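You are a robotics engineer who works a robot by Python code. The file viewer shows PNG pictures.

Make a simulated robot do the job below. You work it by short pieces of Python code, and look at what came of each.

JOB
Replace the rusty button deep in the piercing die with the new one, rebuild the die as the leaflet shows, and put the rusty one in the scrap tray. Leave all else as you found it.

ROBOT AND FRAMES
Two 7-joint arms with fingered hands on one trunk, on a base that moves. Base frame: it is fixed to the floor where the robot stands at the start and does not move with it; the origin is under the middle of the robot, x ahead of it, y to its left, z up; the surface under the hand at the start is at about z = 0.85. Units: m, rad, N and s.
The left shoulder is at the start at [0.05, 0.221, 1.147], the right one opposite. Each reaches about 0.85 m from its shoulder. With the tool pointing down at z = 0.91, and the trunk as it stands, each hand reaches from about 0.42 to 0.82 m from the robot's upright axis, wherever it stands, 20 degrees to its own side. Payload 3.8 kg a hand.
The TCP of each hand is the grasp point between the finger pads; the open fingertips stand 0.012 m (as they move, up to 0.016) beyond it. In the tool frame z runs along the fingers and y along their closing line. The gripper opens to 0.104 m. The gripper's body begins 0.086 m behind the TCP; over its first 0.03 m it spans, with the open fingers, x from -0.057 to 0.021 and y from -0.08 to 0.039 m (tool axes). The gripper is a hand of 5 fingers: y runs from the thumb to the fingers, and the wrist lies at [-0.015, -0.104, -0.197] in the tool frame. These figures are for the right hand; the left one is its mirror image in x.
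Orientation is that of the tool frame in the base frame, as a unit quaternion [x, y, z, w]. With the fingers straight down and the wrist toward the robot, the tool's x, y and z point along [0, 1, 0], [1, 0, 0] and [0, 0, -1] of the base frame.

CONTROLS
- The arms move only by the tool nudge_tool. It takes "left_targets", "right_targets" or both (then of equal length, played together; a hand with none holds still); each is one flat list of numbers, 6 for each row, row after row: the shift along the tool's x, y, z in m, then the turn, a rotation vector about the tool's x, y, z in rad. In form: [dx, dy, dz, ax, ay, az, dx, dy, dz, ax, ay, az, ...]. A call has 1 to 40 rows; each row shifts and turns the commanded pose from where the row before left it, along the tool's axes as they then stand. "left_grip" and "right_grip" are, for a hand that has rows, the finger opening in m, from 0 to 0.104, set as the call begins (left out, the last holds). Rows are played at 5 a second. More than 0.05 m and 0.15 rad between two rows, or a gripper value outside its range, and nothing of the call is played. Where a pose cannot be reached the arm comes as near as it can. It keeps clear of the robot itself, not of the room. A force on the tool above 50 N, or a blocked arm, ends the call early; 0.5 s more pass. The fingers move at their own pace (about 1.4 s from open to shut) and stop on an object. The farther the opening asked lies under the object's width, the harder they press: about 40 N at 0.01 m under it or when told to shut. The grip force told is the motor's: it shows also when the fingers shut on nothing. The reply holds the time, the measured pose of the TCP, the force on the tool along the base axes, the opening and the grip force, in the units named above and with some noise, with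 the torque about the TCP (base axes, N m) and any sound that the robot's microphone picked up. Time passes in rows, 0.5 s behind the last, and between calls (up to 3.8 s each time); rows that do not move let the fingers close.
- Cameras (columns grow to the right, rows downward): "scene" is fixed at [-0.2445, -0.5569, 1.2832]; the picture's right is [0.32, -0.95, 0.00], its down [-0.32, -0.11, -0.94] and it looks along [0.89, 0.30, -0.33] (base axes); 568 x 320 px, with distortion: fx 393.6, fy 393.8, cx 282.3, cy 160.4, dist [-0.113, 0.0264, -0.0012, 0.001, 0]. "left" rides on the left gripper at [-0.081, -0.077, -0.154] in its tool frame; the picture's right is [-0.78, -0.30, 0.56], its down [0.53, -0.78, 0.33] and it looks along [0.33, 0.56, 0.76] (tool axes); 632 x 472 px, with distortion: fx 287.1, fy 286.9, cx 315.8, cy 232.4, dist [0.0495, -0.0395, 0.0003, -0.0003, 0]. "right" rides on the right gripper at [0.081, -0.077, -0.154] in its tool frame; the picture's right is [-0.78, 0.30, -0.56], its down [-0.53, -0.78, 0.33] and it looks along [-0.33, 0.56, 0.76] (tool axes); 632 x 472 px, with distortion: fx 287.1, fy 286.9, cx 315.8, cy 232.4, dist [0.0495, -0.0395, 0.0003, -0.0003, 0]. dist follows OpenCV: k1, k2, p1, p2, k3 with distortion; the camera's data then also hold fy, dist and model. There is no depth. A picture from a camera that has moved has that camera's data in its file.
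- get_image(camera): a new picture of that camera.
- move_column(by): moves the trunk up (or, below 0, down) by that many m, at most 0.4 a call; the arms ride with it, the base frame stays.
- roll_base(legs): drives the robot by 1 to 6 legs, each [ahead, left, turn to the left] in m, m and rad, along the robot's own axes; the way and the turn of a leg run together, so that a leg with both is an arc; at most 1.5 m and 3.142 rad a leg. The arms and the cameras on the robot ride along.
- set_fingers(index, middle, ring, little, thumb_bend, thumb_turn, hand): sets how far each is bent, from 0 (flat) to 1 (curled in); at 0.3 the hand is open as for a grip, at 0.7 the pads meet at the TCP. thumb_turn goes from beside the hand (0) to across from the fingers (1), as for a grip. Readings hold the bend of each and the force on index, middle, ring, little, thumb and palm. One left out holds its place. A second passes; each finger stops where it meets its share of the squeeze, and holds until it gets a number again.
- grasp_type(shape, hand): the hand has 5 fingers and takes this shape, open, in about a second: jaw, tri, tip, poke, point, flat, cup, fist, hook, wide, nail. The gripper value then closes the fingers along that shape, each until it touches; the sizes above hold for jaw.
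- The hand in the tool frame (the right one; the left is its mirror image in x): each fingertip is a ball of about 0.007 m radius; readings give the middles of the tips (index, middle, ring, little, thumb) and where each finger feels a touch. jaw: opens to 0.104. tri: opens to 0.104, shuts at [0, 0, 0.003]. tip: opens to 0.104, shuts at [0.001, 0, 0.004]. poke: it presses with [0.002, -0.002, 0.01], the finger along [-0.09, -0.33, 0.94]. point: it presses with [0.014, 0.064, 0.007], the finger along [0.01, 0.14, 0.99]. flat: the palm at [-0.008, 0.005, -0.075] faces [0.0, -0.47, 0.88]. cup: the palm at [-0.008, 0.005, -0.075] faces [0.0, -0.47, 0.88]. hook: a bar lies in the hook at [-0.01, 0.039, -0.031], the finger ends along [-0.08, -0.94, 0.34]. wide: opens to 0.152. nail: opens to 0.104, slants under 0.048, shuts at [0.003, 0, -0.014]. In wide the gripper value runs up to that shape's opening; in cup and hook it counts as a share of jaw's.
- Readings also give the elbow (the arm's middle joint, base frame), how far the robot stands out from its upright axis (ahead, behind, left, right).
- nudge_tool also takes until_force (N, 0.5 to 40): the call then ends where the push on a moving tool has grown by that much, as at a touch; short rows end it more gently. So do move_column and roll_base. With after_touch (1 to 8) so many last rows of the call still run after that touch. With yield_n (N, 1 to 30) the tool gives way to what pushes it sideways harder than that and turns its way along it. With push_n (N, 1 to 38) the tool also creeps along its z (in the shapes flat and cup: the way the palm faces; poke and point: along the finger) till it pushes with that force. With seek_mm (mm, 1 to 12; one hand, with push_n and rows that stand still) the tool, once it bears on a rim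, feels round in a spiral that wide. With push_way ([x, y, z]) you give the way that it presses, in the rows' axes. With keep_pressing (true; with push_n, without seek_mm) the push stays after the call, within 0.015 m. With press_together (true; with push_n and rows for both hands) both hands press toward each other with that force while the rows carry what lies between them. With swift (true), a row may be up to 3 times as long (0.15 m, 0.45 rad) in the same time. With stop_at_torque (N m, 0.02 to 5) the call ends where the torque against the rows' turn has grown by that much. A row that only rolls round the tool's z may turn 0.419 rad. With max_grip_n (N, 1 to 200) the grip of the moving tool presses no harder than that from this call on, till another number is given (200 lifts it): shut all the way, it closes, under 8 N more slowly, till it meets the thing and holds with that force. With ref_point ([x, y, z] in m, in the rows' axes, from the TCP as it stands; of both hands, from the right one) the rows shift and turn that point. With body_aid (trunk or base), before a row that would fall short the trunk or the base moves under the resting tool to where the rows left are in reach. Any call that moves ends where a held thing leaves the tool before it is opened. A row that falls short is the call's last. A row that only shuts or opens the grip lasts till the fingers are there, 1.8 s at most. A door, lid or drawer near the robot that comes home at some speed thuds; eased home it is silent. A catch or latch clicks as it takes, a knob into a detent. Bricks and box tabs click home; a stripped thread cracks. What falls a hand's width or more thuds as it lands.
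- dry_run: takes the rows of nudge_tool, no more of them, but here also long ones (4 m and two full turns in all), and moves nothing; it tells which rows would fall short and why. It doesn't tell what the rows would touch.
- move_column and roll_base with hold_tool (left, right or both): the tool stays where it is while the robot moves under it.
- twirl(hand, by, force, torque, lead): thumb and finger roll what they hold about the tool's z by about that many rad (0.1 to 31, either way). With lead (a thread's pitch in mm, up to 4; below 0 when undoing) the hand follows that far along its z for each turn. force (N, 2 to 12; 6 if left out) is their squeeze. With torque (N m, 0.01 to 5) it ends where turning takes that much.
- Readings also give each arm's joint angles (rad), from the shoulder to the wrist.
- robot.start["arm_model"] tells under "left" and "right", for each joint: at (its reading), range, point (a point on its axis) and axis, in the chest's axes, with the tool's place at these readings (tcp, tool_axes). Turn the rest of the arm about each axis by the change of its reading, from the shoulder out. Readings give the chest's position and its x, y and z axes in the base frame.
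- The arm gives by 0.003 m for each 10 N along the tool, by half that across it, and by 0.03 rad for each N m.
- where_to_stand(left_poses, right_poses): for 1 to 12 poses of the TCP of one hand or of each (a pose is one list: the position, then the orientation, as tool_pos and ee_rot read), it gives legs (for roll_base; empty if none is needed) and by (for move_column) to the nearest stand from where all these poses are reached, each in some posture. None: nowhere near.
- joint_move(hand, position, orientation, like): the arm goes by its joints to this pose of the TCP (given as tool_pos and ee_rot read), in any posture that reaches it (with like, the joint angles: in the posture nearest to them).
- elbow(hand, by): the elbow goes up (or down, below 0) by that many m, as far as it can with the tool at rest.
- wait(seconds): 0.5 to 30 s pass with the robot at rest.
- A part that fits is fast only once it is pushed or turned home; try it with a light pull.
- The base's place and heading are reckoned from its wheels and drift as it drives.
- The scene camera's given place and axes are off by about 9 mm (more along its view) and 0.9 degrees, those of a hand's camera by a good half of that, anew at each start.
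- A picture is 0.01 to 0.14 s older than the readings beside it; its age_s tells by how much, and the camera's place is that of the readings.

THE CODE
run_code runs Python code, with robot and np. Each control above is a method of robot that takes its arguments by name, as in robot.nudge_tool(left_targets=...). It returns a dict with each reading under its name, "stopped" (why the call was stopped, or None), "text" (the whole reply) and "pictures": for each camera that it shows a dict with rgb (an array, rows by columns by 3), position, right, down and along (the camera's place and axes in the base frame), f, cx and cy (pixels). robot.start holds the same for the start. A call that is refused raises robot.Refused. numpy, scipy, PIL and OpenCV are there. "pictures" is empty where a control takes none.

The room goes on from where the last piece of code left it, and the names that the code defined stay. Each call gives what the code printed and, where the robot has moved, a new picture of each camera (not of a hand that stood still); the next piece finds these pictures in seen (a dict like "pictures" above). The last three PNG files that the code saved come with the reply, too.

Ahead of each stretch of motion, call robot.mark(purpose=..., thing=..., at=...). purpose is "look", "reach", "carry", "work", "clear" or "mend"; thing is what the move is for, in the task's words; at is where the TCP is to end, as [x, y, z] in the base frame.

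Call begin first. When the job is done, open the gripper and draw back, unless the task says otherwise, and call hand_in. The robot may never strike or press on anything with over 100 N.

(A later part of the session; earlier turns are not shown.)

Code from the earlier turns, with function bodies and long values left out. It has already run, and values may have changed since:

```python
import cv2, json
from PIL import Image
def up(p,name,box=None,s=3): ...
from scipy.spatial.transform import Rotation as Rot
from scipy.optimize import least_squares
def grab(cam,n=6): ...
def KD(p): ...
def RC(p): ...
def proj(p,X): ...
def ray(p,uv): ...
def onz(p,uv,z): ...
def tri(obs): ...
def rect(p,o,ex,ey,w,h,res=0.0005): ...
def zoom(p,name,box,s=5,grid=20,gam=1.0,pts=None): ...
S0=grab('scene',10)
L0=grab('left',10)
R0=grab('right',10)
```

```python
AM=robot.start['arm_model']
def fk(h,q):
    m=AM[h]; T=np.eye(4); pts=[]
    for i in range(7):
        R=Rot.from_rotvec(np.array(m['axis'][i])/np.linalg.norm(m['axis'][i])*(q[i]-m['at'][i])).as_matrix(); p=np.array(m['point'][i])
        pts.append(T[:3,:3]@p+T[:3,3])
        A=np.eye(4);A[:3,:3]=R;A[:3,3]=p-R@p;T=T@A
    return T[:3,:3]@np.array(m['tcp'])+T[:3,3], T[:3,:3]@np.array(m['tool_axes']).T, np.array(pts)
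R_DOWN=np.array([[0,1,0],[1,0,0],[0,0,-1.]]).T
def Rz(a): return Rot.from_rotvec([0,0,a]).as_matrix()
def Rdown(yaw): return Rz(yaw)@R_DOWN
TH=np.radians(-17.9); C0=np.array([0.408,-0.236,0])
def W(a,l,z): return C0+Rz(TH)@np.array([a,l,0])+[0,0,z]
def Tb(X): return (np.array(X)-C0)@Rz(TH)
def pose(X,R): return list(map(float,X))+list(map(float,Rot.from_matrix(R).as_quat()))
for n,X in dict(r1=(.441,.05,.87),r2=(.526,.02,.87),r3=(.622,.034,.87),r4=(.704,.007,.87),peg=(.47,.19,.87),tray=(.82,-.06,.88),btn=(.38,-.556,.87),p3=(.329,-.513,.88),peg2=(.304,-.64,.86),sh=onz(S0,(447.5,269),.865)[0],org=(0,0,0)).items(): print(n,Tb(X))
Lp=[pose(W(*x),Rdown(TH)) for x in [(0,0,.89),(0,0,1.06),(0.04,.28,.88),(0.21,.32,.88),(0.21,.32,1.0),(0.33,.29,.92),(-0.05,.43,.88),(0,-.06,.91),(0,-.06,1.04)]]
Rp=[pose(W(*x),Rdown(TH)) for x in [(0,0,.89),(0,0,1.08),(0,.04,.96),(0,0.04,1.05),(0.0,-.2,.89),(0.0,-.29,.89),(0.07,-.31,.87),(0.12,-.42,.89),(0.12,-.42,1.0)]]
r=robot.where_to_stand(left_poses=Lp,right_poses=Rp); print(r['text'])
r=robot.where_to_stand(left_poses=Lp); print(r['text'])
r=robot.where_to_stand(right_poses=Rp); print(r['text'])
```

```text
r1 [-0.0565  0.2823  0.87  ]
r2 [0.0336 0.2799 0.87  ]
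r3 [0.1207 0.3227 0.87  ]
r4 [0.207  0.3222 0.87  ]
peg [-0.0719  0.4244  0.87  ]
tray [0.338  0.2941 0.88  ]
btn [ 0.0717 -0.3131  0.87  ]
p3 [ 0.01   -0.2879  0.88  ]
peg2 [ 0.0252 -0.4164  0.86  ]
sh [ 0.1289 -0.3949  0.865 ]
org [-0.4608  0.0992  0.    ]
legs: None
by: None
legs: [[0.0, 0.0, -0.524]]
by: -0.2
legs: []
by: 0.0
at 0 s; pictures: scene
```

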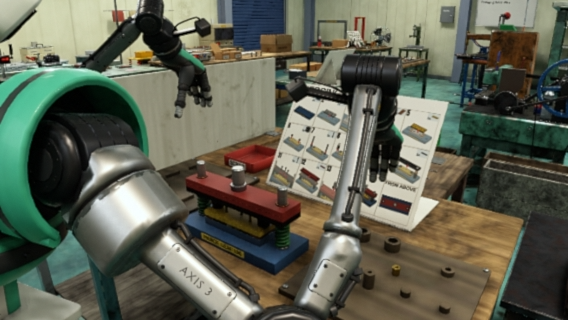

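```python
def ik(h,Xc,Rc,q0,margin=0.0):
    m=AM[h]; lo=np.array(m['range'])[:,0]+margin; hi=np.array(m['range'])[:,1]-margin
    def f(q):
        p,R,_=fk(h,q); return np.r_[(p-Xc)*10,Rot.from_matrix(R@Rc.T).as_rotvec()*2,0.002*(q-q0)]
    s=least_squares(f,np.clip(q0,lo+1e-3,hi-1e-3),bounds=(lo,hi),max_nfev=40,xtol=1e-4,ftol=1e-4)
    p,R,pts=fk(h,s.x); return s.x,np.linalg.norm(p-Xc),np.linalg.norm(Rot.from_matrix(R@Rc.T).as_rotvec()),pts
CH0=np.array(robot.start['chest position']); CA0=np.array(robot.start['chest axes']).T
def tochest(X,R,stand):
    a,l,hd,dz=stand
    B=W(a,l,0); Rb=Rz(TH+hd); cp=B+Rb@(CH0+[0,0,dz]); Rc=Rb@CA0
    return Rc.T@(X-cp),Rc.T@R,cp,Rc
LP=[(0,0,.89),(0,0,1.06),(0.04,.28,.88),(0.12,.32,.88),(0.21,.32,.88),(0.21,.32,1.0),(0.31,.29,.93),(-0.05,.43,.88),(0,-.06,.91),(0,-.06,1.04)]
RP=[(0,0,.89),(0,0,1.08),(0,.04,.96),(0,0.04,1.05),(0.0,-.2,.89),(0.0,-.29,.89),(0.07,-.31,.87),(0.12,-.42,.89),(0.12,-.42,1.0)]
import time
t=time.time()
q0=np.array([0.7,0.5,0,1.5,1.0,-1.3,0.3])
for stand in [(-.46,.1,0.31,0),(-.46,0,0,0),(-.46,0,0,.12),(-.46,0,0,.22),(-.52,0,0,0),(-.52,0,0,.12),(-.52,0,0,.2),(-.58,0,0,0),(-.58,0,0,.12),(-.46,.1,0,.12),(-.46,.1,-.15,.12)]:
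    print(stand)
    for h,PP in(('left',LP),('right',RP)):
        o=[]
        for x in PP:
            Xc,Rc,cp,RR=tochest(W(*x),Rdown(TH),stand); q,e,er,pts=ik(h,Xc,Rc,q0,0.1); o.append('%d/%.2f/%.1f'%(e*1000,er,q[5]))
        print('  ',h,o)
print(time.time()-t)
```

```text
(-0.46, 0.1, 0.31, 0)
   left ['0/0.00/-1.6', '0/0.00/-1.5', '0/0.00/-1.5', '0/0.00/-1.4', '0/0.00/-1.1', '0/0.00/-1.3', '35/0.15/-0.8', '0/0.00/-1.5', '11/0.06/-1.4', '11/0.06/-1.4']
   right ['10/0.05/-1.6', '0/0.00/-1.9', '4/0.02/-1.9', '0/0.00/-1.9', '1/0.01/-1.5', '0/0.00/-1.6', '0/0.00/-1.5', '0/0.00/-1.5', '0/0.00/-1.7']
(-0.46, 0, 0, 0)
   left ['0/0.00/-1.8', '0/0.00/-1.9', '0/0.00/-1.5', '0/0.00/-1.4', '0/0.00/-1.3', '0/0.00/-1.5', '0/0.00/-1.0', '0/0.00/-1.5', '0/0.00/-1.9', '0/0.00/-1.9']
   right ['0/0.00/-1.8', '0/0.00/-1.9', '0/0.00/-1.9', '0/0.00/-1.9', '0/0.00/-1.6', '0/0.00/-1.5', '0/0.00/-1.4', '0/0.00/-1.3', '0/0.00/-1.6']
(-0.46, 0, 0, 0.12)
   left ['0/0.00/-1.5', '0/0.00/-1.9', '0/0.00/-1.2', '0/0.00/-1.1', '0/0.00/-1.0', '0/0.00/-1.3', '7/0.03/-0.7', '0/0.00/-1.1', '0/0.00/-1.6', '0/0.00/-1.9']
   right ['0/0.00/-1.5', '0/0.00/-1.9', '0/0.00/-1.7', '0/0.00/-1.9', '0/0.00/-1.3', '0/0.00/-1.1', '0/0.00/-1.1', '0/0.00/-1.1', '0/0.00/-1.3']
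(-0.46, 0, 0, 0.22)
   left ['0/0.00/-1.2', '0/0.00/-1.7', '0/0.00/-0.9', '0/0.00/-0.9', '0/0.00/-0.7', '0/0.00/-1.1', '29/0.10/-0.5', '0/0.00/-0.8', '0/0.00/-1.3', '0/0.00/-1.7']
   right ['0/0.00/-1.2', '0/0.00/-1.8', '0/0.00/-1.4', '0/0.00/-1.7', '0/0.00/-1.0', '0/0.00/-0.9', '0/0.00/-0.9', '0/0.00/-0.8', '0/0.00/-1.1']
(-0.52, 0, 0, 0)
   left ['0/0.00/-1.7', '0/0.00/-1.9', '0/0.00/-1.4', '0/0.00/-1.3', '0/0.00/-1.1', '0/0.00/-1.4', '31/0.14/-0.8', '0/0.00/-1.4', '0/0.00/-1.7', '0/0.00/-1.8']
   right ['0/0.00/-1.7', '0/0.00/-1.9', '0/0.00/-1.8', '0/0.00/-1.8', '0/0.00/-1.6', '0/0.00/-1.5', '0/0.00/-1.4', '0/0.00/-1.3', '0/0.00/-1.5']
(-0.52, 0, 0, 0.12)
   left ['0/0.00/-1.4', '0/0.00/-1.8', '0/0.00/-1.2', '0/0.00/-1.1', '0/0.00/-0.8', '0/0.00/-1.1', '45/0.16/-0.6', '0/0.00/-1.1', '0/0.00/-1.5', '0/0.00/-1.8']
   right ['0/0.00/-1.4', '0/0.00/-1.8', '0/0.00/-1.6', '0/0.00/-1.7', '0/0.00/-1.3', '0/0.00/-1.2', '0/0.00/-1.1', '0/0.00/-1.0', '0/0.00/-1.3']
(-0.52, 0, 0, 0.2)
   left ['0/0.00/-1.2', '0/0.00/-1.7', '0/0.00/-1.0', '0/0.00/-0.8', '15/0.05/-0.5', '0/0.00/-0.9', '65/0.19/-0.5', '0/0.00/-0.8', '0/0.00/-1.3', '0/0.00/-1.6']
   right ['0/0.00/-1.2', '0/0.00/-1.7', '0/0.00/-1.4', '0/0.00/-1.6', '0/0.00/-1.1', '0/0.00/-1.0', '0/0.00/-0.9', '0/0.00/-0.8', '0/0.00/-1.1']
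(-0.58, 0, 0, 0)
   left ['0/0.00/-1.6', '0/0.00/-1.8', '0/0.00/-1.4', '0/0.00/-1.2', '14/0.06/-0.8', '12/0.06/-1.0', '70/0.27/-0.6', '0/0.00/-1.4', '0/0.00/-1.6', '0/0.00/-1.7']
   right ['0/0.00/-1.6', '0/0.00/-1.8', '0/0.00/-1.7', '0/0.00/-1.8', '0/0.00/-1.5', '0/0.00/-1.4', '0/0.00/-1.3', '0/0.00/-1.2', '0/0.00/-1.4']
(-0.58, 0, 0, 0.12)
   left ['0/0.00/-1.3', '0/0.00/-1.7', '0/0.00/-1.1', '0/0.00/-0.9', '32/0.11/-0.6', '14/0.06/-0.8', '88/0.27/-0.5', '0/0.00/-1.1', '0/0.00/-1.4', '0/0.00/-1.6']
   right ['0/0.00/-1.3', '0/0.00/-1.7', '0/0.00/-1.5', '0/0.00/-1.6', '0/0.00/-1.2', '0/0.00/-1.2', '0/0.00/-1.0', '0/0.00/-0.9', '0/0.00/-1.2']
(-0.46, 0.1, 0, 0.12)
   left ['0/0.00/-1.5', '0/0.00/-1.9', '0/0.00/-1.3', '0/0.00/-1.2', '0/0.00/-1.1', '0/0.00/-1.4', '4/0.02/-0.8', '0/0.00/-1.1', '0/0.00/-1.6', '0/0.00/-1.7']
   right ['0/0.00/-1.4', '0/0.00/-1.9', '0/0.00/-1.7', '0/0.00/-1.9', '0/0.00/-1.1', '0/0.00/-1.1', '0/0.00/-1.0', '0/0.00/-1.1', '0/0.00/-1.3']
(-0.46, 0.1, -0.15, 0.12)
   left ['0/0.00/-1.6', '0/0.00/-1.9', '0/0.00/-1.3', '0/0.00/-1.2', '0/0.00/-1.1', '0/0.00/-1.4', '0/0.00/-1.0', '0/0.00/-1.0', '0/0.00/-1.6', '0/0.00/-1.9']
   right ['0/0.00/-1.4', '0/0.00/-1.9', '0/0.00/-1.6', '0/0.00/-1.8', '0/0.00/-1.2', '0/0.00/-1.1', '0/0.00/-1.1', '0/0.00/-1.0', '0/0.00/-1.3']
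43.042709827423096
at 0 s; pictures: none, as the robot has not moved
```

```python
LOG=[]
ST={}
def upd(r):
    for k,v in r.items():
        if k not in('pictures','text'): ST[k]=v
    LOG.append({k:v for k,v in r.items() if k!='pictures'}); return r
upd(robot.start)
robot.mark(purpose='reach',thing='piercing die',at=[0.42,-0.30,1.25])
r=upd(robot.move_column(by=0.15)); print(r['text'])
r=upd(robot.roll_base(legs=[[-0.008,-0.068,-0.312]])); print(r['text'])
```

```text
time_s: 2.4
left_tool_pos: [0.4895, -0.0871, 1.2531]
left_ee_rot: [0.707, 0.707, -0.001, -0.001]
left_force: [-0.3, 0.5, 0.2]
left_wrist_torque: [0.0, 0.0, -0.01]
left_width: 0.1035
left_gripper_force: 0.0
left_shape: jaw
left_bend: [0.3, 0.3, 0.3, 0.3, 0.3, 0.97]
left_finger forces: [0.0, 0.0, 0.0, 0.0, 0.0, 0.0]
left_fingertips: [[-0.0062, 0.0576, 0.0034], [0.0106, 0.0583, 0.0042], [0.0277, 0.0608, 0.0002], [0.0427, 0.057, -0.0194], [-0.0004, -0.0594, 0.0019]]
left_joint angles: [1.299, -0.117, -0.803, 1.501, 0.41, -2.011, 0.922]
left_elbow: [0.2952, 0.1627, 1.2416]
right_tool_pos: [0.3559, -0.4808, 1.1742]
right_ee_rot: [0.707, 0.707, -0.001, -0.002]
right_force: [0.3, -0.1, 0.0]
right_wrist_torque: [-0.03, 0.01, -0.01]
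right_width: 0.1037
right_gripper_force: 0.1
right_shape: jaw
right_bend: [0.3, 0.3, 0.3, 0.3, 0.3, 0.97]
right_finger forces: [0.1, 0.0, 0.0, 0.0, 0.1, 0.0]
right_fingertips: [[0.0057, 0.0584, 0.0031], [-0.0106, 0.0595, 0.0037], [-0.0277, 0.0592, 0.0], [-0.0431, 0.0567, -0.0192], [0.0005, -0.0585, 0.002]]
right_joint angles: [-0.009, 0.86, 0.792, 2.075, 1.087, -1.808, -0.04]
right_elbow: [0.0326, -0.4556, 1.1331]
trunk travel left (down, up): [-0.375, 0.081]
robot x, y, heading: [-0.0009, 0.003, -0.002]
stands out: [0.566, 0.316, 0.301, 0.543]
chest position: [-0.0235, -0.0009, 1.3052]
chest axes: [[0.9998, 0.0, -0.0195], [0.0, 1.0, 0.0002], [0.0195, -0.0002, 0.9998]]
time_s: 4.2
left_tool_pos: [0.4185, -0.2989, 1.2534]
left_ee_rot: [0.808, 0.589, 0.0, -0.002]
left_force: [-0.1, 0.3, -0.6]
left_wrist_torque: [0.02, -0.02, 0.0]
left_width: 0.1035
left_gripper_force: 0.0
left_shape: jaw
left_bend: [0.3, 0.3, 0.3, 0.3, 0.3, 0.97]
left_finger forces: [0.0, 0.0, 0.0, 0.0, 0.1, 0.0]
left_fingertips: [[-0.0062, 0.0576, 0.0034], [0.0106, 0.0583, 0.0042], [0.0277, 0.0608, 0.0002], [0.0427, 0.057, -0.0194], [-0.0004, -0.0594, 0.0019]]
left_joint angles: [1.3, -0.117, -0.803, 1.501, 0.412, -2.011, 0.922]
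left_elbow: [0.3174, 0.004, 1.2388]
right_tool_pos: [0.1695, -0.6313, 1.1756]
right_ee_rot: [0.809, 0.588, 0.001, -0.001]
right_force: [0.5, 0.9, -0.5]
right_wrist_torque: [0.01, -0.01, 0.04]
right_width: 0.1038
right_gripper_force: 0.0
right_shape: jaw
right_bend: [0.3, 0.3, 0.3, 0.3, 0.3, 0.97]
right_finger forces: [0.1, 0.0, 0.0, 0.0, 0.0, 0.1]
right_fingertips: [[0.0057, 0.0584, 0.0031], [-0.0106, 0.0595, 0.0037], [-0.0277, 0.0592, 0.0], [-0.0431, 0.0567, -0.0192], [0.0005, -0.0585, 0.002]]
right_joint angles: [-0.009, 0.86, 0.792, 2.075, 1.087, -1.808, -0.04]
right_elbow: [-0.1311, -0.5088, 1.1273]
trunk travel left (down, up): [-0.375, 0.082]
robot x, y, heading: [-0.0171, -0.0636, -0.318]
stands out: [0.565, 0.352, 0.359, 0.544]
chest position: [-0.0426, -0.058, 1.3056]
chest axes: [[0.9512, -0.3081, -0.019], [0.3082, 0.9513, 0.0011], [0.0177, -0.0069, 0.9998]]
at 4 s; pictures: scene, right, left
```

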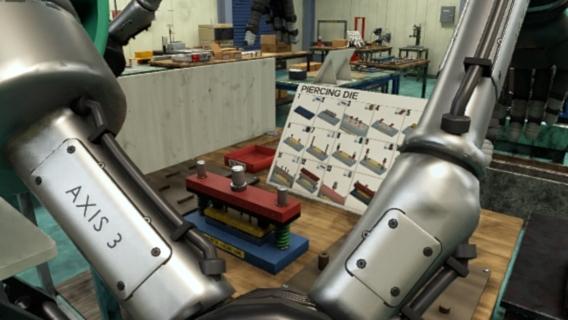

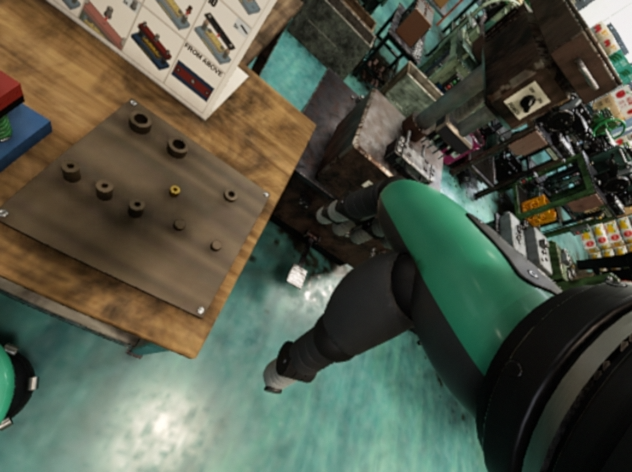

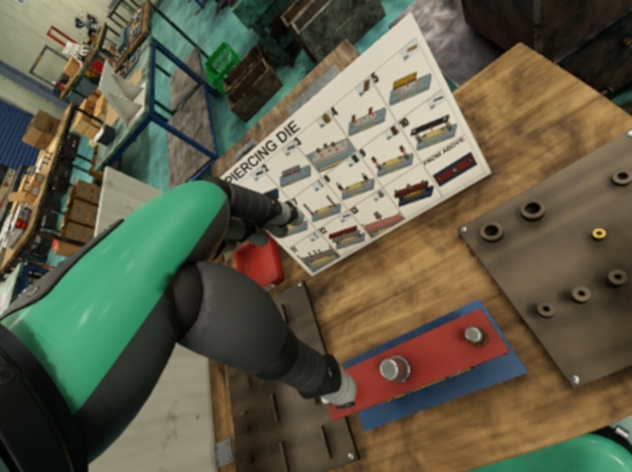

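```python
S1=grab('scene',10);L1=grab('left',10);R1=grab('right',10)
for nm,p,h in(('L0',L0,'left'),('R0',R0,'right')):
    Rm=Rot.from_quat(robot.start[h+'_ee_rot']).as_matrix(); print(nm,(p['position']-robot.start[h+'_tool_pos'])@Rm, RC(p)@Rm)
for nm,p,h in(('L1',L1,'left'),('R1',R1,'right')):
    Rm=Rot.from_quat(ST[h+'_ee_rot']).as_matrix(); print(nm,(p['position']-ST[h+'_tool_pos'])@Rm, RC(p)@Rm)
    print([a['position'] for a in p['all']][:4], seen[h]['position'])
zoom(L1,'l.png',(220,0,510,290),5,gam=1)
zoom(L1,'l2.png',(310,160,632,472),4,gam=.8)
zoom(R1,'r.png',(0,0,330,330),4,gam=.8)
```

```text
L0 [-0.0839 -0.0771 -0.1551] [[-0.7755 -0.2972  0.557 ]
 [ 0.5359 -0.7763  0.332 ]
 [ 0.3337  0.556   0.7613]]
R0 [ 0.0821 -0.0739 -0.1556] [[-0.7764  0.2963 -0.5562]
 [-0.5348 -0.7768  0.3325]
 [-0.3336  0.5556  0.7616]]
L1 [-0.0819 -0.0758 -0.1549] [[-0.7759 -0.2964  0.557 ]
 [ 0.5356 -0.776   0.3332]
 [ 0.3335  0.5568  0.7608]]
[array([ 0.3216, -0.3542,  1.4084]), array([ 0.3216, -0.3542,  1.4084]), array([ 0.3216, -0.3542,  1.4084]), array([ 0.3216, -0.3542,  1.4084])] [ 0.3216 -0.3542  1.4084]
R1 [ 0.0824 -0.0753 -0.1542] [[-0.7759  0.2985 -0.5558]
 [-0.5354 -0.7776  0.3298]
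 [-0.3338  0.5534  0.7631]]
[array([ 0.1232, -0.5301,  1.3301]), array([ 0.1232, -0.5301,  1.3301]), array([ 0.1232, -0.5301,  1.3301]), array([ 0.1232, -0.5301,  1.3301])] [ 0.1232 -0.5301  1.3301]
at 4 s; pictures: l.png, l2.png, r.png
```

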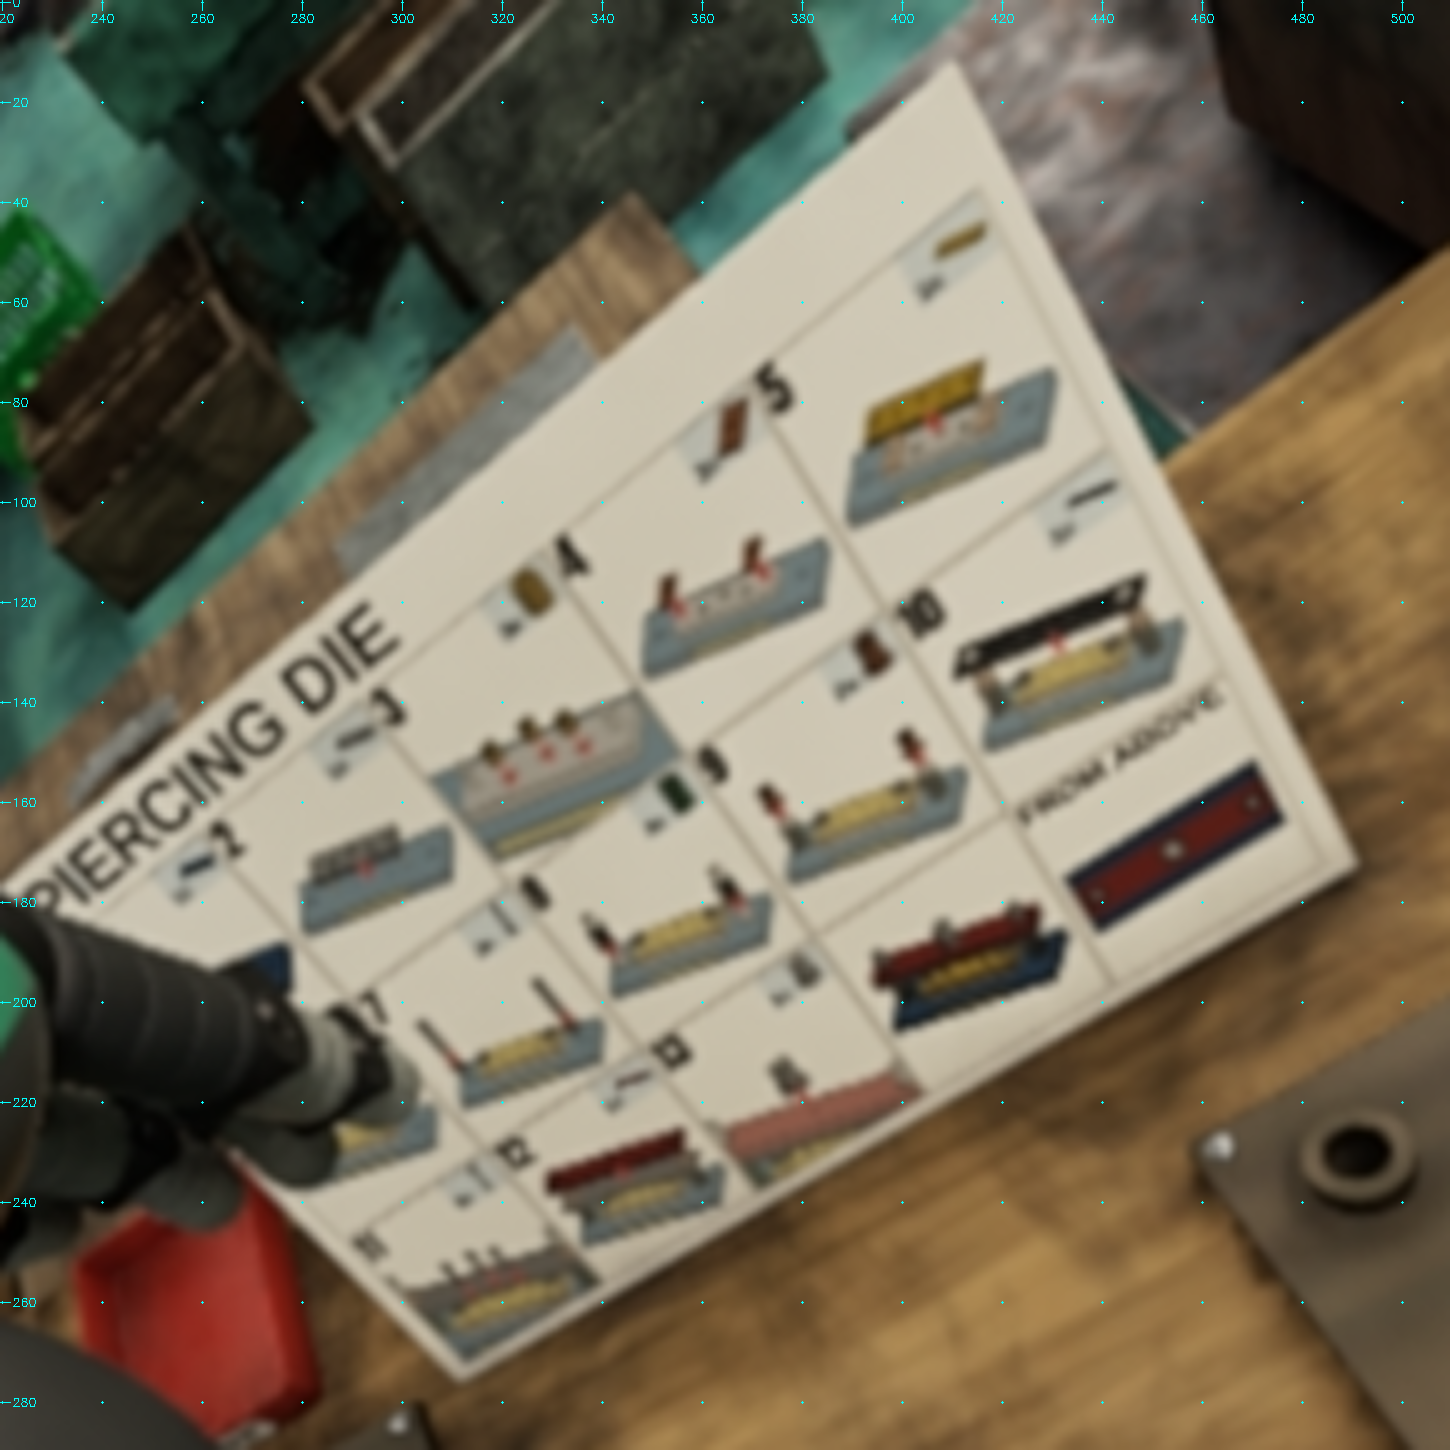

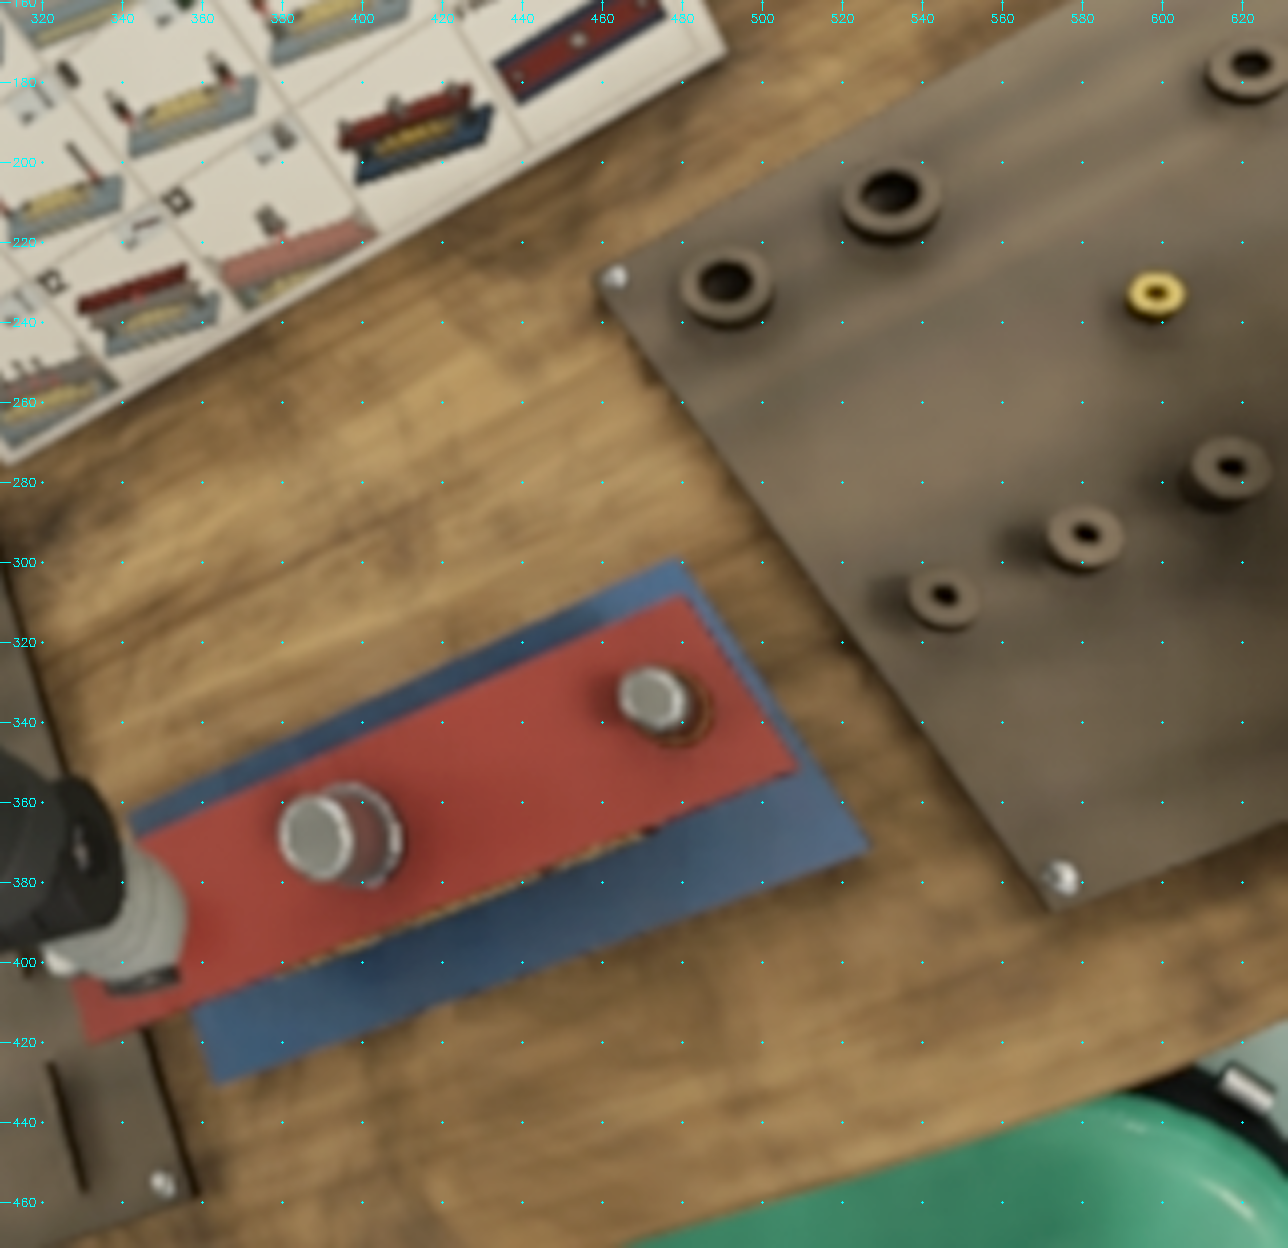

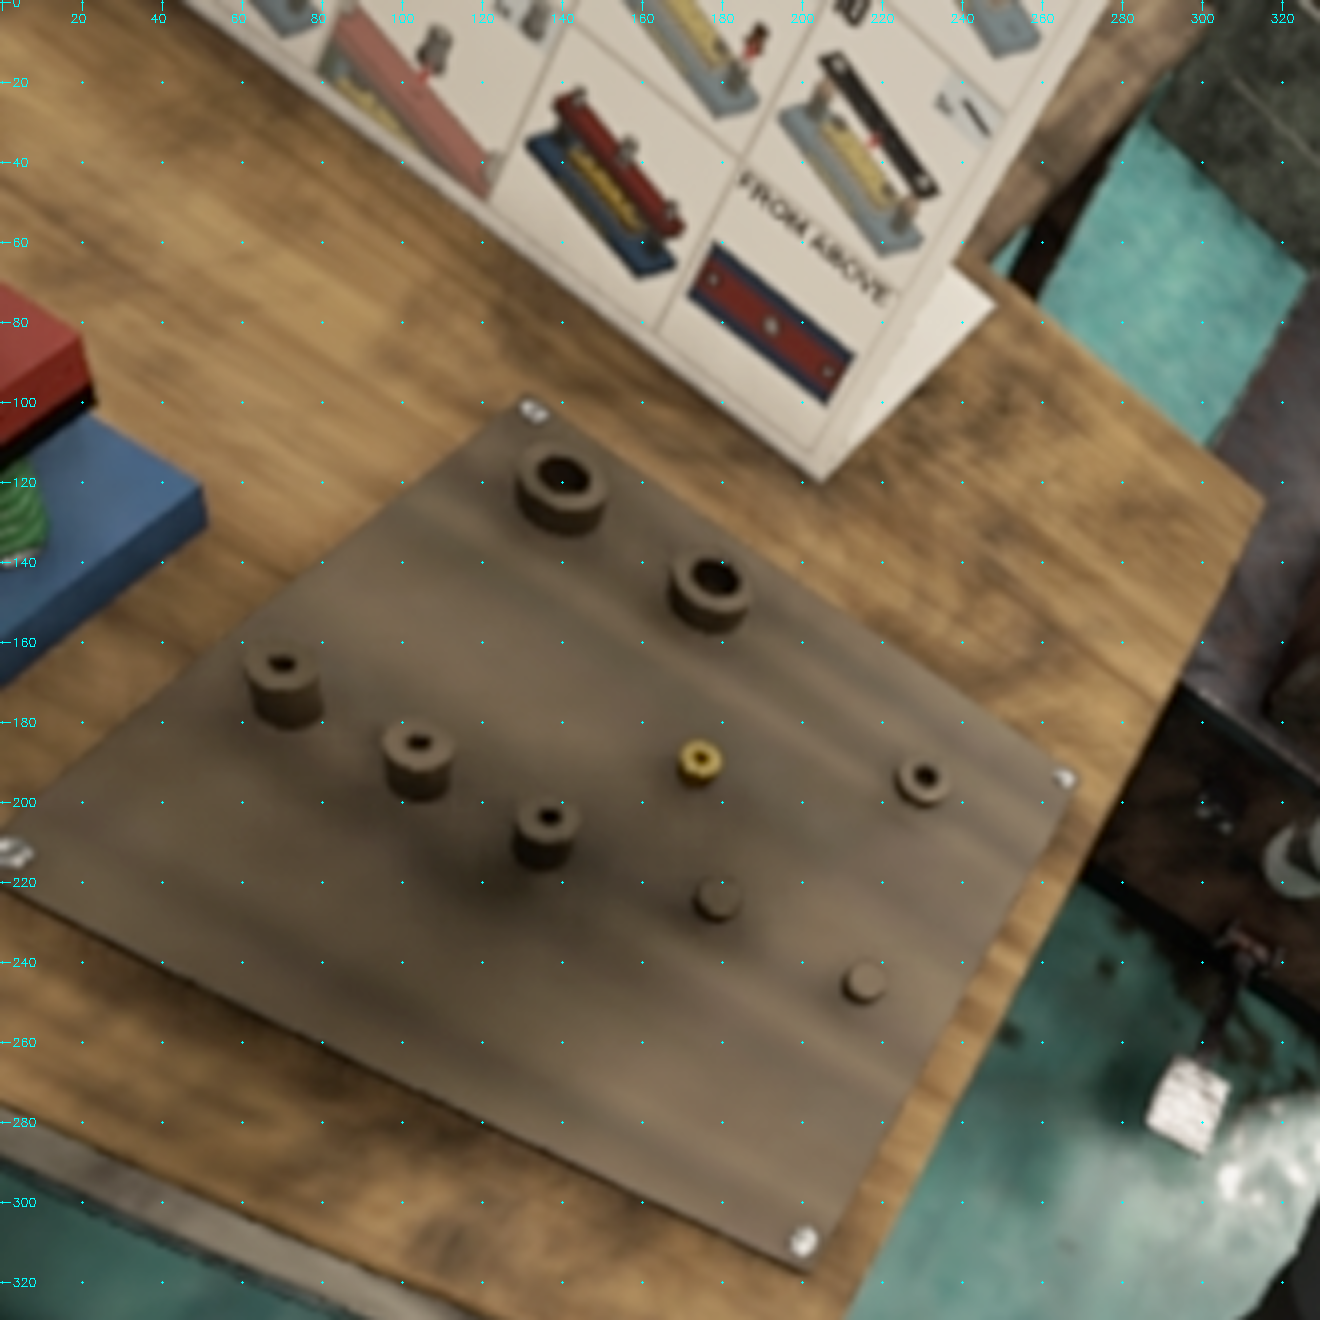

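```python
def blob(p,uv,r=6,dark=True,frac=.5):
    g=p['f32'].mean(2) if 'f32' in p else p['rgb'].astype(float).mean(2)
    s=8;u,v=uv
    pt=cv2.getRectSubPix(g.astype(np.float32),(2*r+1,2*r+1),(float(u),float(v))); pt=cv2.resize(pt,None,fx=s,fy=s,interpolation=cv2.INTER_CUBIC)
    if not dark: pt=-pt
    c=pt.shape[0]//2; lo=pt[c-s:c+s,c-s:c+s].min()
    yy,xx=np.mgrid[:pt.shape[0],:pt.shape[1]]; rr=np.hypot(xx-c,yy-c)/s
    hi=np.median(pt[(rr>r-1.5)&(rr<r)])
    m=(pt<lo+frac*(hi-lo)).astype(np.uint8); n,lab=cv2.connectedComponents(m); k=lab[c,c]
    if k==0: return np.array(uv,float)
    mm=lab==k
    return np.array([u+(xx[mm].mean()+.5)/s-.5-r, v+(yy[mm].mean()+.5)/s-.5-r])
VIEWS={}
def addview(name,p,cam,pre=False): VIEWS[name]=dict(p=p,cam=cam,pre=pre,obs={})
addview('S0',S0,'scene');addview('L0',L0,'left',True);addview('R0',R0,'right',True);addview('L1',L1,'left');addview('R1',R1,'right')
def ob(v,d,sig=1.0):
    for k,uv in d.items(): VIEWS[v]['obs'][k]=(np.array(uv,float),sig)
def obh(v,d,sig=.4):
    for k,x in d.items():
        uv=blob(VIEWS[v]['p'],x[:2],x[2]); 
        if np.linalg.norm(uv-x[:2])>1.2: print('shift',v,k,uv-x[:2]); uv=np.array(x[:2],float)
        VIEWS[v]['obs'][k]=(uv,sig)
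obh('L1',dict(sock1=(491,230,9),sock2=(532,207,9),shs=(622,175.5,7),btn=(598.5,232.5,5),p1=(545.5,308,6),p2=(581,293,6),p3=(617,276,6)))
ob('L1',dict(bFL=(463,228),bNL=(574.5,379),pilR=(472,334),shank=(387.5,368.5),redFR=(480.5,308),redNR=(508.5,351.5),redNL=(331,420),blueFR=(478.5,298.5),blueNR=(527,371.5),blueNL=(363,430.5),leafBR=(491.5,172),leafTR=(410,11),leafBL=(311.5,276),lbF=(299,284),lbN=(350,455)),.8)
obh('R1',dict(sock1=(140.5,118,8),sock2=(178,143.5,8),shs=(230.7,193.3,5),btn=(174.5,188.7,4),p1=(70,165.3,5),p2=(104.3,185,5),p3=(137,203.5,5)))
ob('R1',dict(peg1=(179,223.5),peg2=(216,244.5),bFL=(133,102),bFR=(265.5,194),bNR=(200.3,309.5),bNL=(2.5,212.5),blueFR=(50,121),redFR=(19.5,83),leafBR=(205,120)),.8)
obh('R0',dict(sock1=(275,221,9),sock2=(307.5,258.5,9),p1=(185.5,288,7),p2=(218.3,321,7),p3=(250,353,6),btn=(293.5,324,4)))
ob('R0',dict(bFL=(268,197),bNL=(75,349),peg2=(327.5,419),pilR=(110.5,153),redNR=(94,226),redFR=(165.5,186),blueNR=(67,286),blueFR=(175.5,215.5),leafTR=(521,82)),.8)
ob('L0',dict(pilL=(443.5,347),redNL=(433.5,385),redFL=(421,317),blueFL=(435,303.5),blueNL=(458,408.5),lbF=(382,185.5),lbN=(422.7,433.5),leafBL=(403,178)),.8)
obh('S0',dict(sock2=(392.3,239.7,6),shs=(447.5,268.7,5),p3=(369.3,271.3,4)),.5)
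ob('S0',dict(btn=(395.5,266.5),pilL=(200.3,161.8),pilR=(282,187.5),shank=(237.3,167.8),redNL=(185.3,177.3),redNR=(282,212),redFR=(300,202),blueNR=(274,263.5),blueFR=(308,239.5),bNL=(285,285.5),bFR=(485.5,269.5),lbF=(255,177.3),leafBL=(266,183),leafBR=(410,231),leafTR=(448.5,102),peg1=(405,290),peg2=(444.3,305.7)),.7)
CAL={'left':np.zeros(6),'right':np.zeros(6),'scene':np.zeros(6),'base':np.zeros(3)}
def corr(p,cam,cal=None,dv=np.zeros(6),pre=False):
    cal=cal or CAL
    R=RC(p); c=cal[cam]+dv
    pos=p['position']+c[:3]@R; R2=Rot.from_rotvec(c[3:]).as_matrix().T@R
    if pre:
        b=cal['base']; Z=Rz(b[2]); pos=Z@pos+[b[0],b[1],0]; R2=R2@Z.T
    q=dict(p); q['position']=pos; q['right'],q['down'],q['along']=R2; return q
def V(n): v=VIEWS[n]; return corr(v['p'],v['cam'],None,v.get('dv',np.zeros(6)),v['pre'])
PTS={}; EXTRA=[]
def BA(verbose=True,sp=.001,sr=.002):
    vs=list(VIEWS); cnt={}
    for n in vs:
        for k in VIEWS[n]['obs']: cnt[k]=cnt.get(k,0)+1
    ks=[k for k in cnt if cnt[k]>1]
    for k in ks:
        if k not in PTS: PTS[k]=tri([(V(n),VIEWS[n]['obs'][k][0]) for n in vs if k in VIEWS[n]['obs']])[0]
    ix={k:i for i,k in enumerate(ks)}
    x0=np.r_[CAL['left'],CAL['right'],CAL['scene'],CAL['base'],np.concatenate([VIEWS[n].get('dv',np.zeros(6)) for n in vs]),np.concatenate([PTS[k] for k in ks])]
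    pre={n:([ix[k] for k in VIEWS[n]['obs'] if k in ix],np.array([o[0] for k,o in VIEWS[n]['obs'].items() if k in ix]).reshape(-1,2),np.array([o[1] for k,o in VIEWS[n]['obs'].items() if k in ix])) for n in vs}
    def un(x): return dict(left=x[:6],right=x[6:12],scene=x[12:18],base=x[18:21]),x[21:21+6*len(vs)].reshape(-1,6),x[21+6*len(vs):].reshape(-1,3)
    def f(x):
        cal,dv,X=un(x); o=[]
        for i,n in enumerate(vs):
            v=VIEWS[n]; I,uv,sg=pre[n]
            if len(I): 
                e=((proj(corr(v['p'],v['cam'],cal,dv[i],v['pre']),X[I])-uv)/sg[:,None]).ravel(); o.append(np.sign(e)*np.sqrt(2*4*(np.sqrt(1+e*e/4)-1)))
            o.append(dv[i]/np.array([sp]*3+[sr]*3)*(10 if v['cam']=='scene' else 1))
        o+= [cal['left']/np.array([.003]*3+[.006]*3),cal['right']/np.array([.003]*3+[.006]*3),cal['scene']/np.array([.008]*3+[.015]*3),cal['base']/np.array([.003,.003,.006])]
        Pd={k:X[ix[k]] for k in ks}
        for g in EXTRA: o.append(np.atleast_1d(g(Pd,cal)))
        return np.concatenate(o)
    s=least_squares(f,x0,x_scale=.001,max_nfev=25)
    cal,dv,X=un(s.x); CAL.update(cal)
    cov=np.linalg.inv(s.jac.T@s.jac); sd=np.sqrt(np.diag(cov))
    for i,n in enumerate(vs): VIEWS[n]['dv']=dv[i]
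    for k in ks: PTS[k]=X[ix[k]]
    if verbose:
        print('cost',s.cost,len(s.fun)-len(s.x))
        for j,k in enumerate(['left','right','scene']): print(k,np.round(CAL[k]*1000,1),np.round(sd[6*j:6*j+6]*1000,1))
        print('base',CAL['base'])
        for i,n in enumerate(vs):
            I,uv,sg=pre[n]
            if len(I):
                e=proj(V(n),X[I])-uv; print(n,'rms %.2f'%np.sqrt((e**2).mean()),np.round(dv[i]*1000,1),[(ks[I[j]],np.round(e[j],1)) for j in range(len(I)) if np.abs(e[j]).max()>2*sg[j]])
        for k in ks: print(k,Tb(PTS[k]),np.round(sd[21+6*len(vs)+3*ix[k]:][:3]*1000,1))
EXTRA=[lambda P,c:np.array([P['redNL'][2]-P['redNR'][2],P['redFR'][2]-P['redNR'][2],P['blueNL'][2]-P['blueNR'][2],P['blueFR'][2]-P['blueNR'][2],P['p1'][2]-P['p3'][2],P['p2'][2]-P['p3'][2],P['sock1'][2]-P['sock2'][2],P['pilL'][2]-P['pilR'][2],P['bFL'][2]-P['bNL'][2],P['bFR'][2]-P['bNL'][2],P['lbF'][2]-P['bNL'][2],P['lbN'][2]-P['bNL'][2],P['peg1'][2]-P['peg2'][2]])/.0005]
BA()
```

```text
cost 15.465945337761452 91
left [ 2.3 -1.2  6.7 -1.2 -1.8 -1.6] [2.5 2.4 2.2 4.3 4.3 4.1]
right [ 2.6  1.3 -6.8  2.3  0.5  2.8] [2.3 2.4 2.2 4.  4.  3.9]
scene [ -0.5   0.5   4.3  -1.4 -15.2  -7.5] [3.6 3.9 3.8 4.1 4.8 4. ]
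base [0.0012 0.0009 0.0006]
S0 rms 0.23 [-0.  0.  0. -0. -0. -0.] []
L0 rms 0.14 [-0.3 -0.3  0.4  0.4 -0.9 -0.3] []
R0 rms 0.24 [ 0.1  0.4 -0.4 -0.6 -0.3 -0.1] []
L1 rms 0.26 [ 0.6  0.2  0.3 -0.5  0.7  0.1] []
R1 rms 0.14 [ 0.2 -0.2 -0.4  0.8  0.3  0.4] []
sock2 [ 0.14   -0.2689  0.8786] [3.8 2.9 4.1]
shs [ 0.1198 -0.3843  0.8696] [3.7 3.2 4.2]
p3 [ 0.0043 -0.2839  0.8883] [3.1 2.7 3.9]
btn [ 0.0643 -0.308   0.8749] [3.4 2.9 4.1]
pilL [0.0004 0.1193 0.9956] [3.6 3.8 3.4]
pilR [ 0.0004 -0.1021  0.9956] [3.1 2.7 3.4]
shank [0.0007 0.0089 1.0074] [3.4 3.3 3.7]
redNL [-0.0271  0.1406  0.9634] [3.5 4.1 3.5]
redNR [-0.0281 -0.1251  0.9634] [3.  2.7 3.5]
redFR [ 0.0266 -0.125   0.9633] [3.2 2.7 3.5]
blueNR [-0.055  -0.128   0.8711] [3.1 2.9 4.1]
blueFR [ 0.0541 -0.1279  0.8709] [3.6 2.9 4.1]
bNL [-0.0819 -0.1721  0.8615] [3.  2.8 4.1]
bFR [ 0.1705 -0.4405  0.8615] [4.5 3.7 4.2]
lbF [0.2527 0.1877 0.8615] [6.2 4.6 4.2]
leafBL [0.2593 0.1548 0.8511] [6.5 4.5 5.3]
leafBR [ 0.2446 -0.2687  0.8507] [4.9 3.3 4.8]
leafTR [ 0.3945 -0.2726  1.1143] [5.6 3.7 3.2]
peg1 [ 0.0186 -0.3436  0.869 ] [3.5 2.9 4.2]
peg2 [ 0.0187 -0.4093  0.869 ] [3.2 3.1 4.2]
blueNL [-0.0545  0.1438  0.8711] [3.6 4.3 4.1]
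lbN [-0.0807  0.1885  0.8615] [3.6 4.8 4.1]
sock1 [ 0.1399 -0.2034  0.8785] [3.9 2.9 4.1]
p1 [ 0.0046 -0.1935  0.8882] [3.2 2.7 3.9]
p2 [ 0.0044 -0.2386  0.8883] [3.1 2.7 3.9]
bFL [ 0.1718 -0.1723  0.8614] [4.4 3.1 4.1]
at 4 s; pictures: none, as the robot has not moved
```

```python
NOM={'left':dict(pos=np.array([-0.081,-0.077,-0.154]),R=np.array([[-0.7757,-0.2970,0.557],[0.5357,-0.7763,0.3324],[0.3336,0.5561,0.7612]])),
'right':dict(pos=np.array([0.081,-0.077,-0.154]),R=np.array([[-0.7757,0.2970,-0.557],[-0.5357,-0.7763,0.3324],[-0.3336,0.5561,0.7612]]))}
def toolcam(h,p,cal=None):
    q=dict(p); q['position']=NOM[h]['pos'].copy(); q['right'],q['down'],q['along']=NOM[h]['R']; return corr(q,h,cal)
def sph(p,X,r,n=40):
    d=np.array(X)-p['position']; d/=np.linalg.norm(d); a=np.cross(d,[0.3,0.5,1]);a/=np.linalg.norm(a);b=np.cross(d,a)
    t=np.linspace(0,2*np.pi,n)[:,None]; return proj(p,np.array(X)+r*(np.cos(t)*a+np.sin(t)*b))
def circ(p,X,r,n=40):
    t=np.linspace(0,2*np.pi,n); return proj(p,np.array(X)+r*np.c_[np.cos(t),np.sin(t),0*t])
for h,p,box in(('left',L1,(230,170,390,430)),('right',R1,(240,170,400,430))):
    c=toolcam(h,p); pts=np.vstack([sph(c,t,.007) for t in ST[h+'_fingertips']])
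    zoom(p,h+'.png',box,5,gam=.7,pts=pts)
a=np.hstack([np.array(Image.open('left.png')),np.array(Image.open('right.png'))]); Image.fromarray(a).save('a.png')
import os; os.remove('left.png'); os.remove('right.png')
```

```text
at 4 s; pictures: a.png
```

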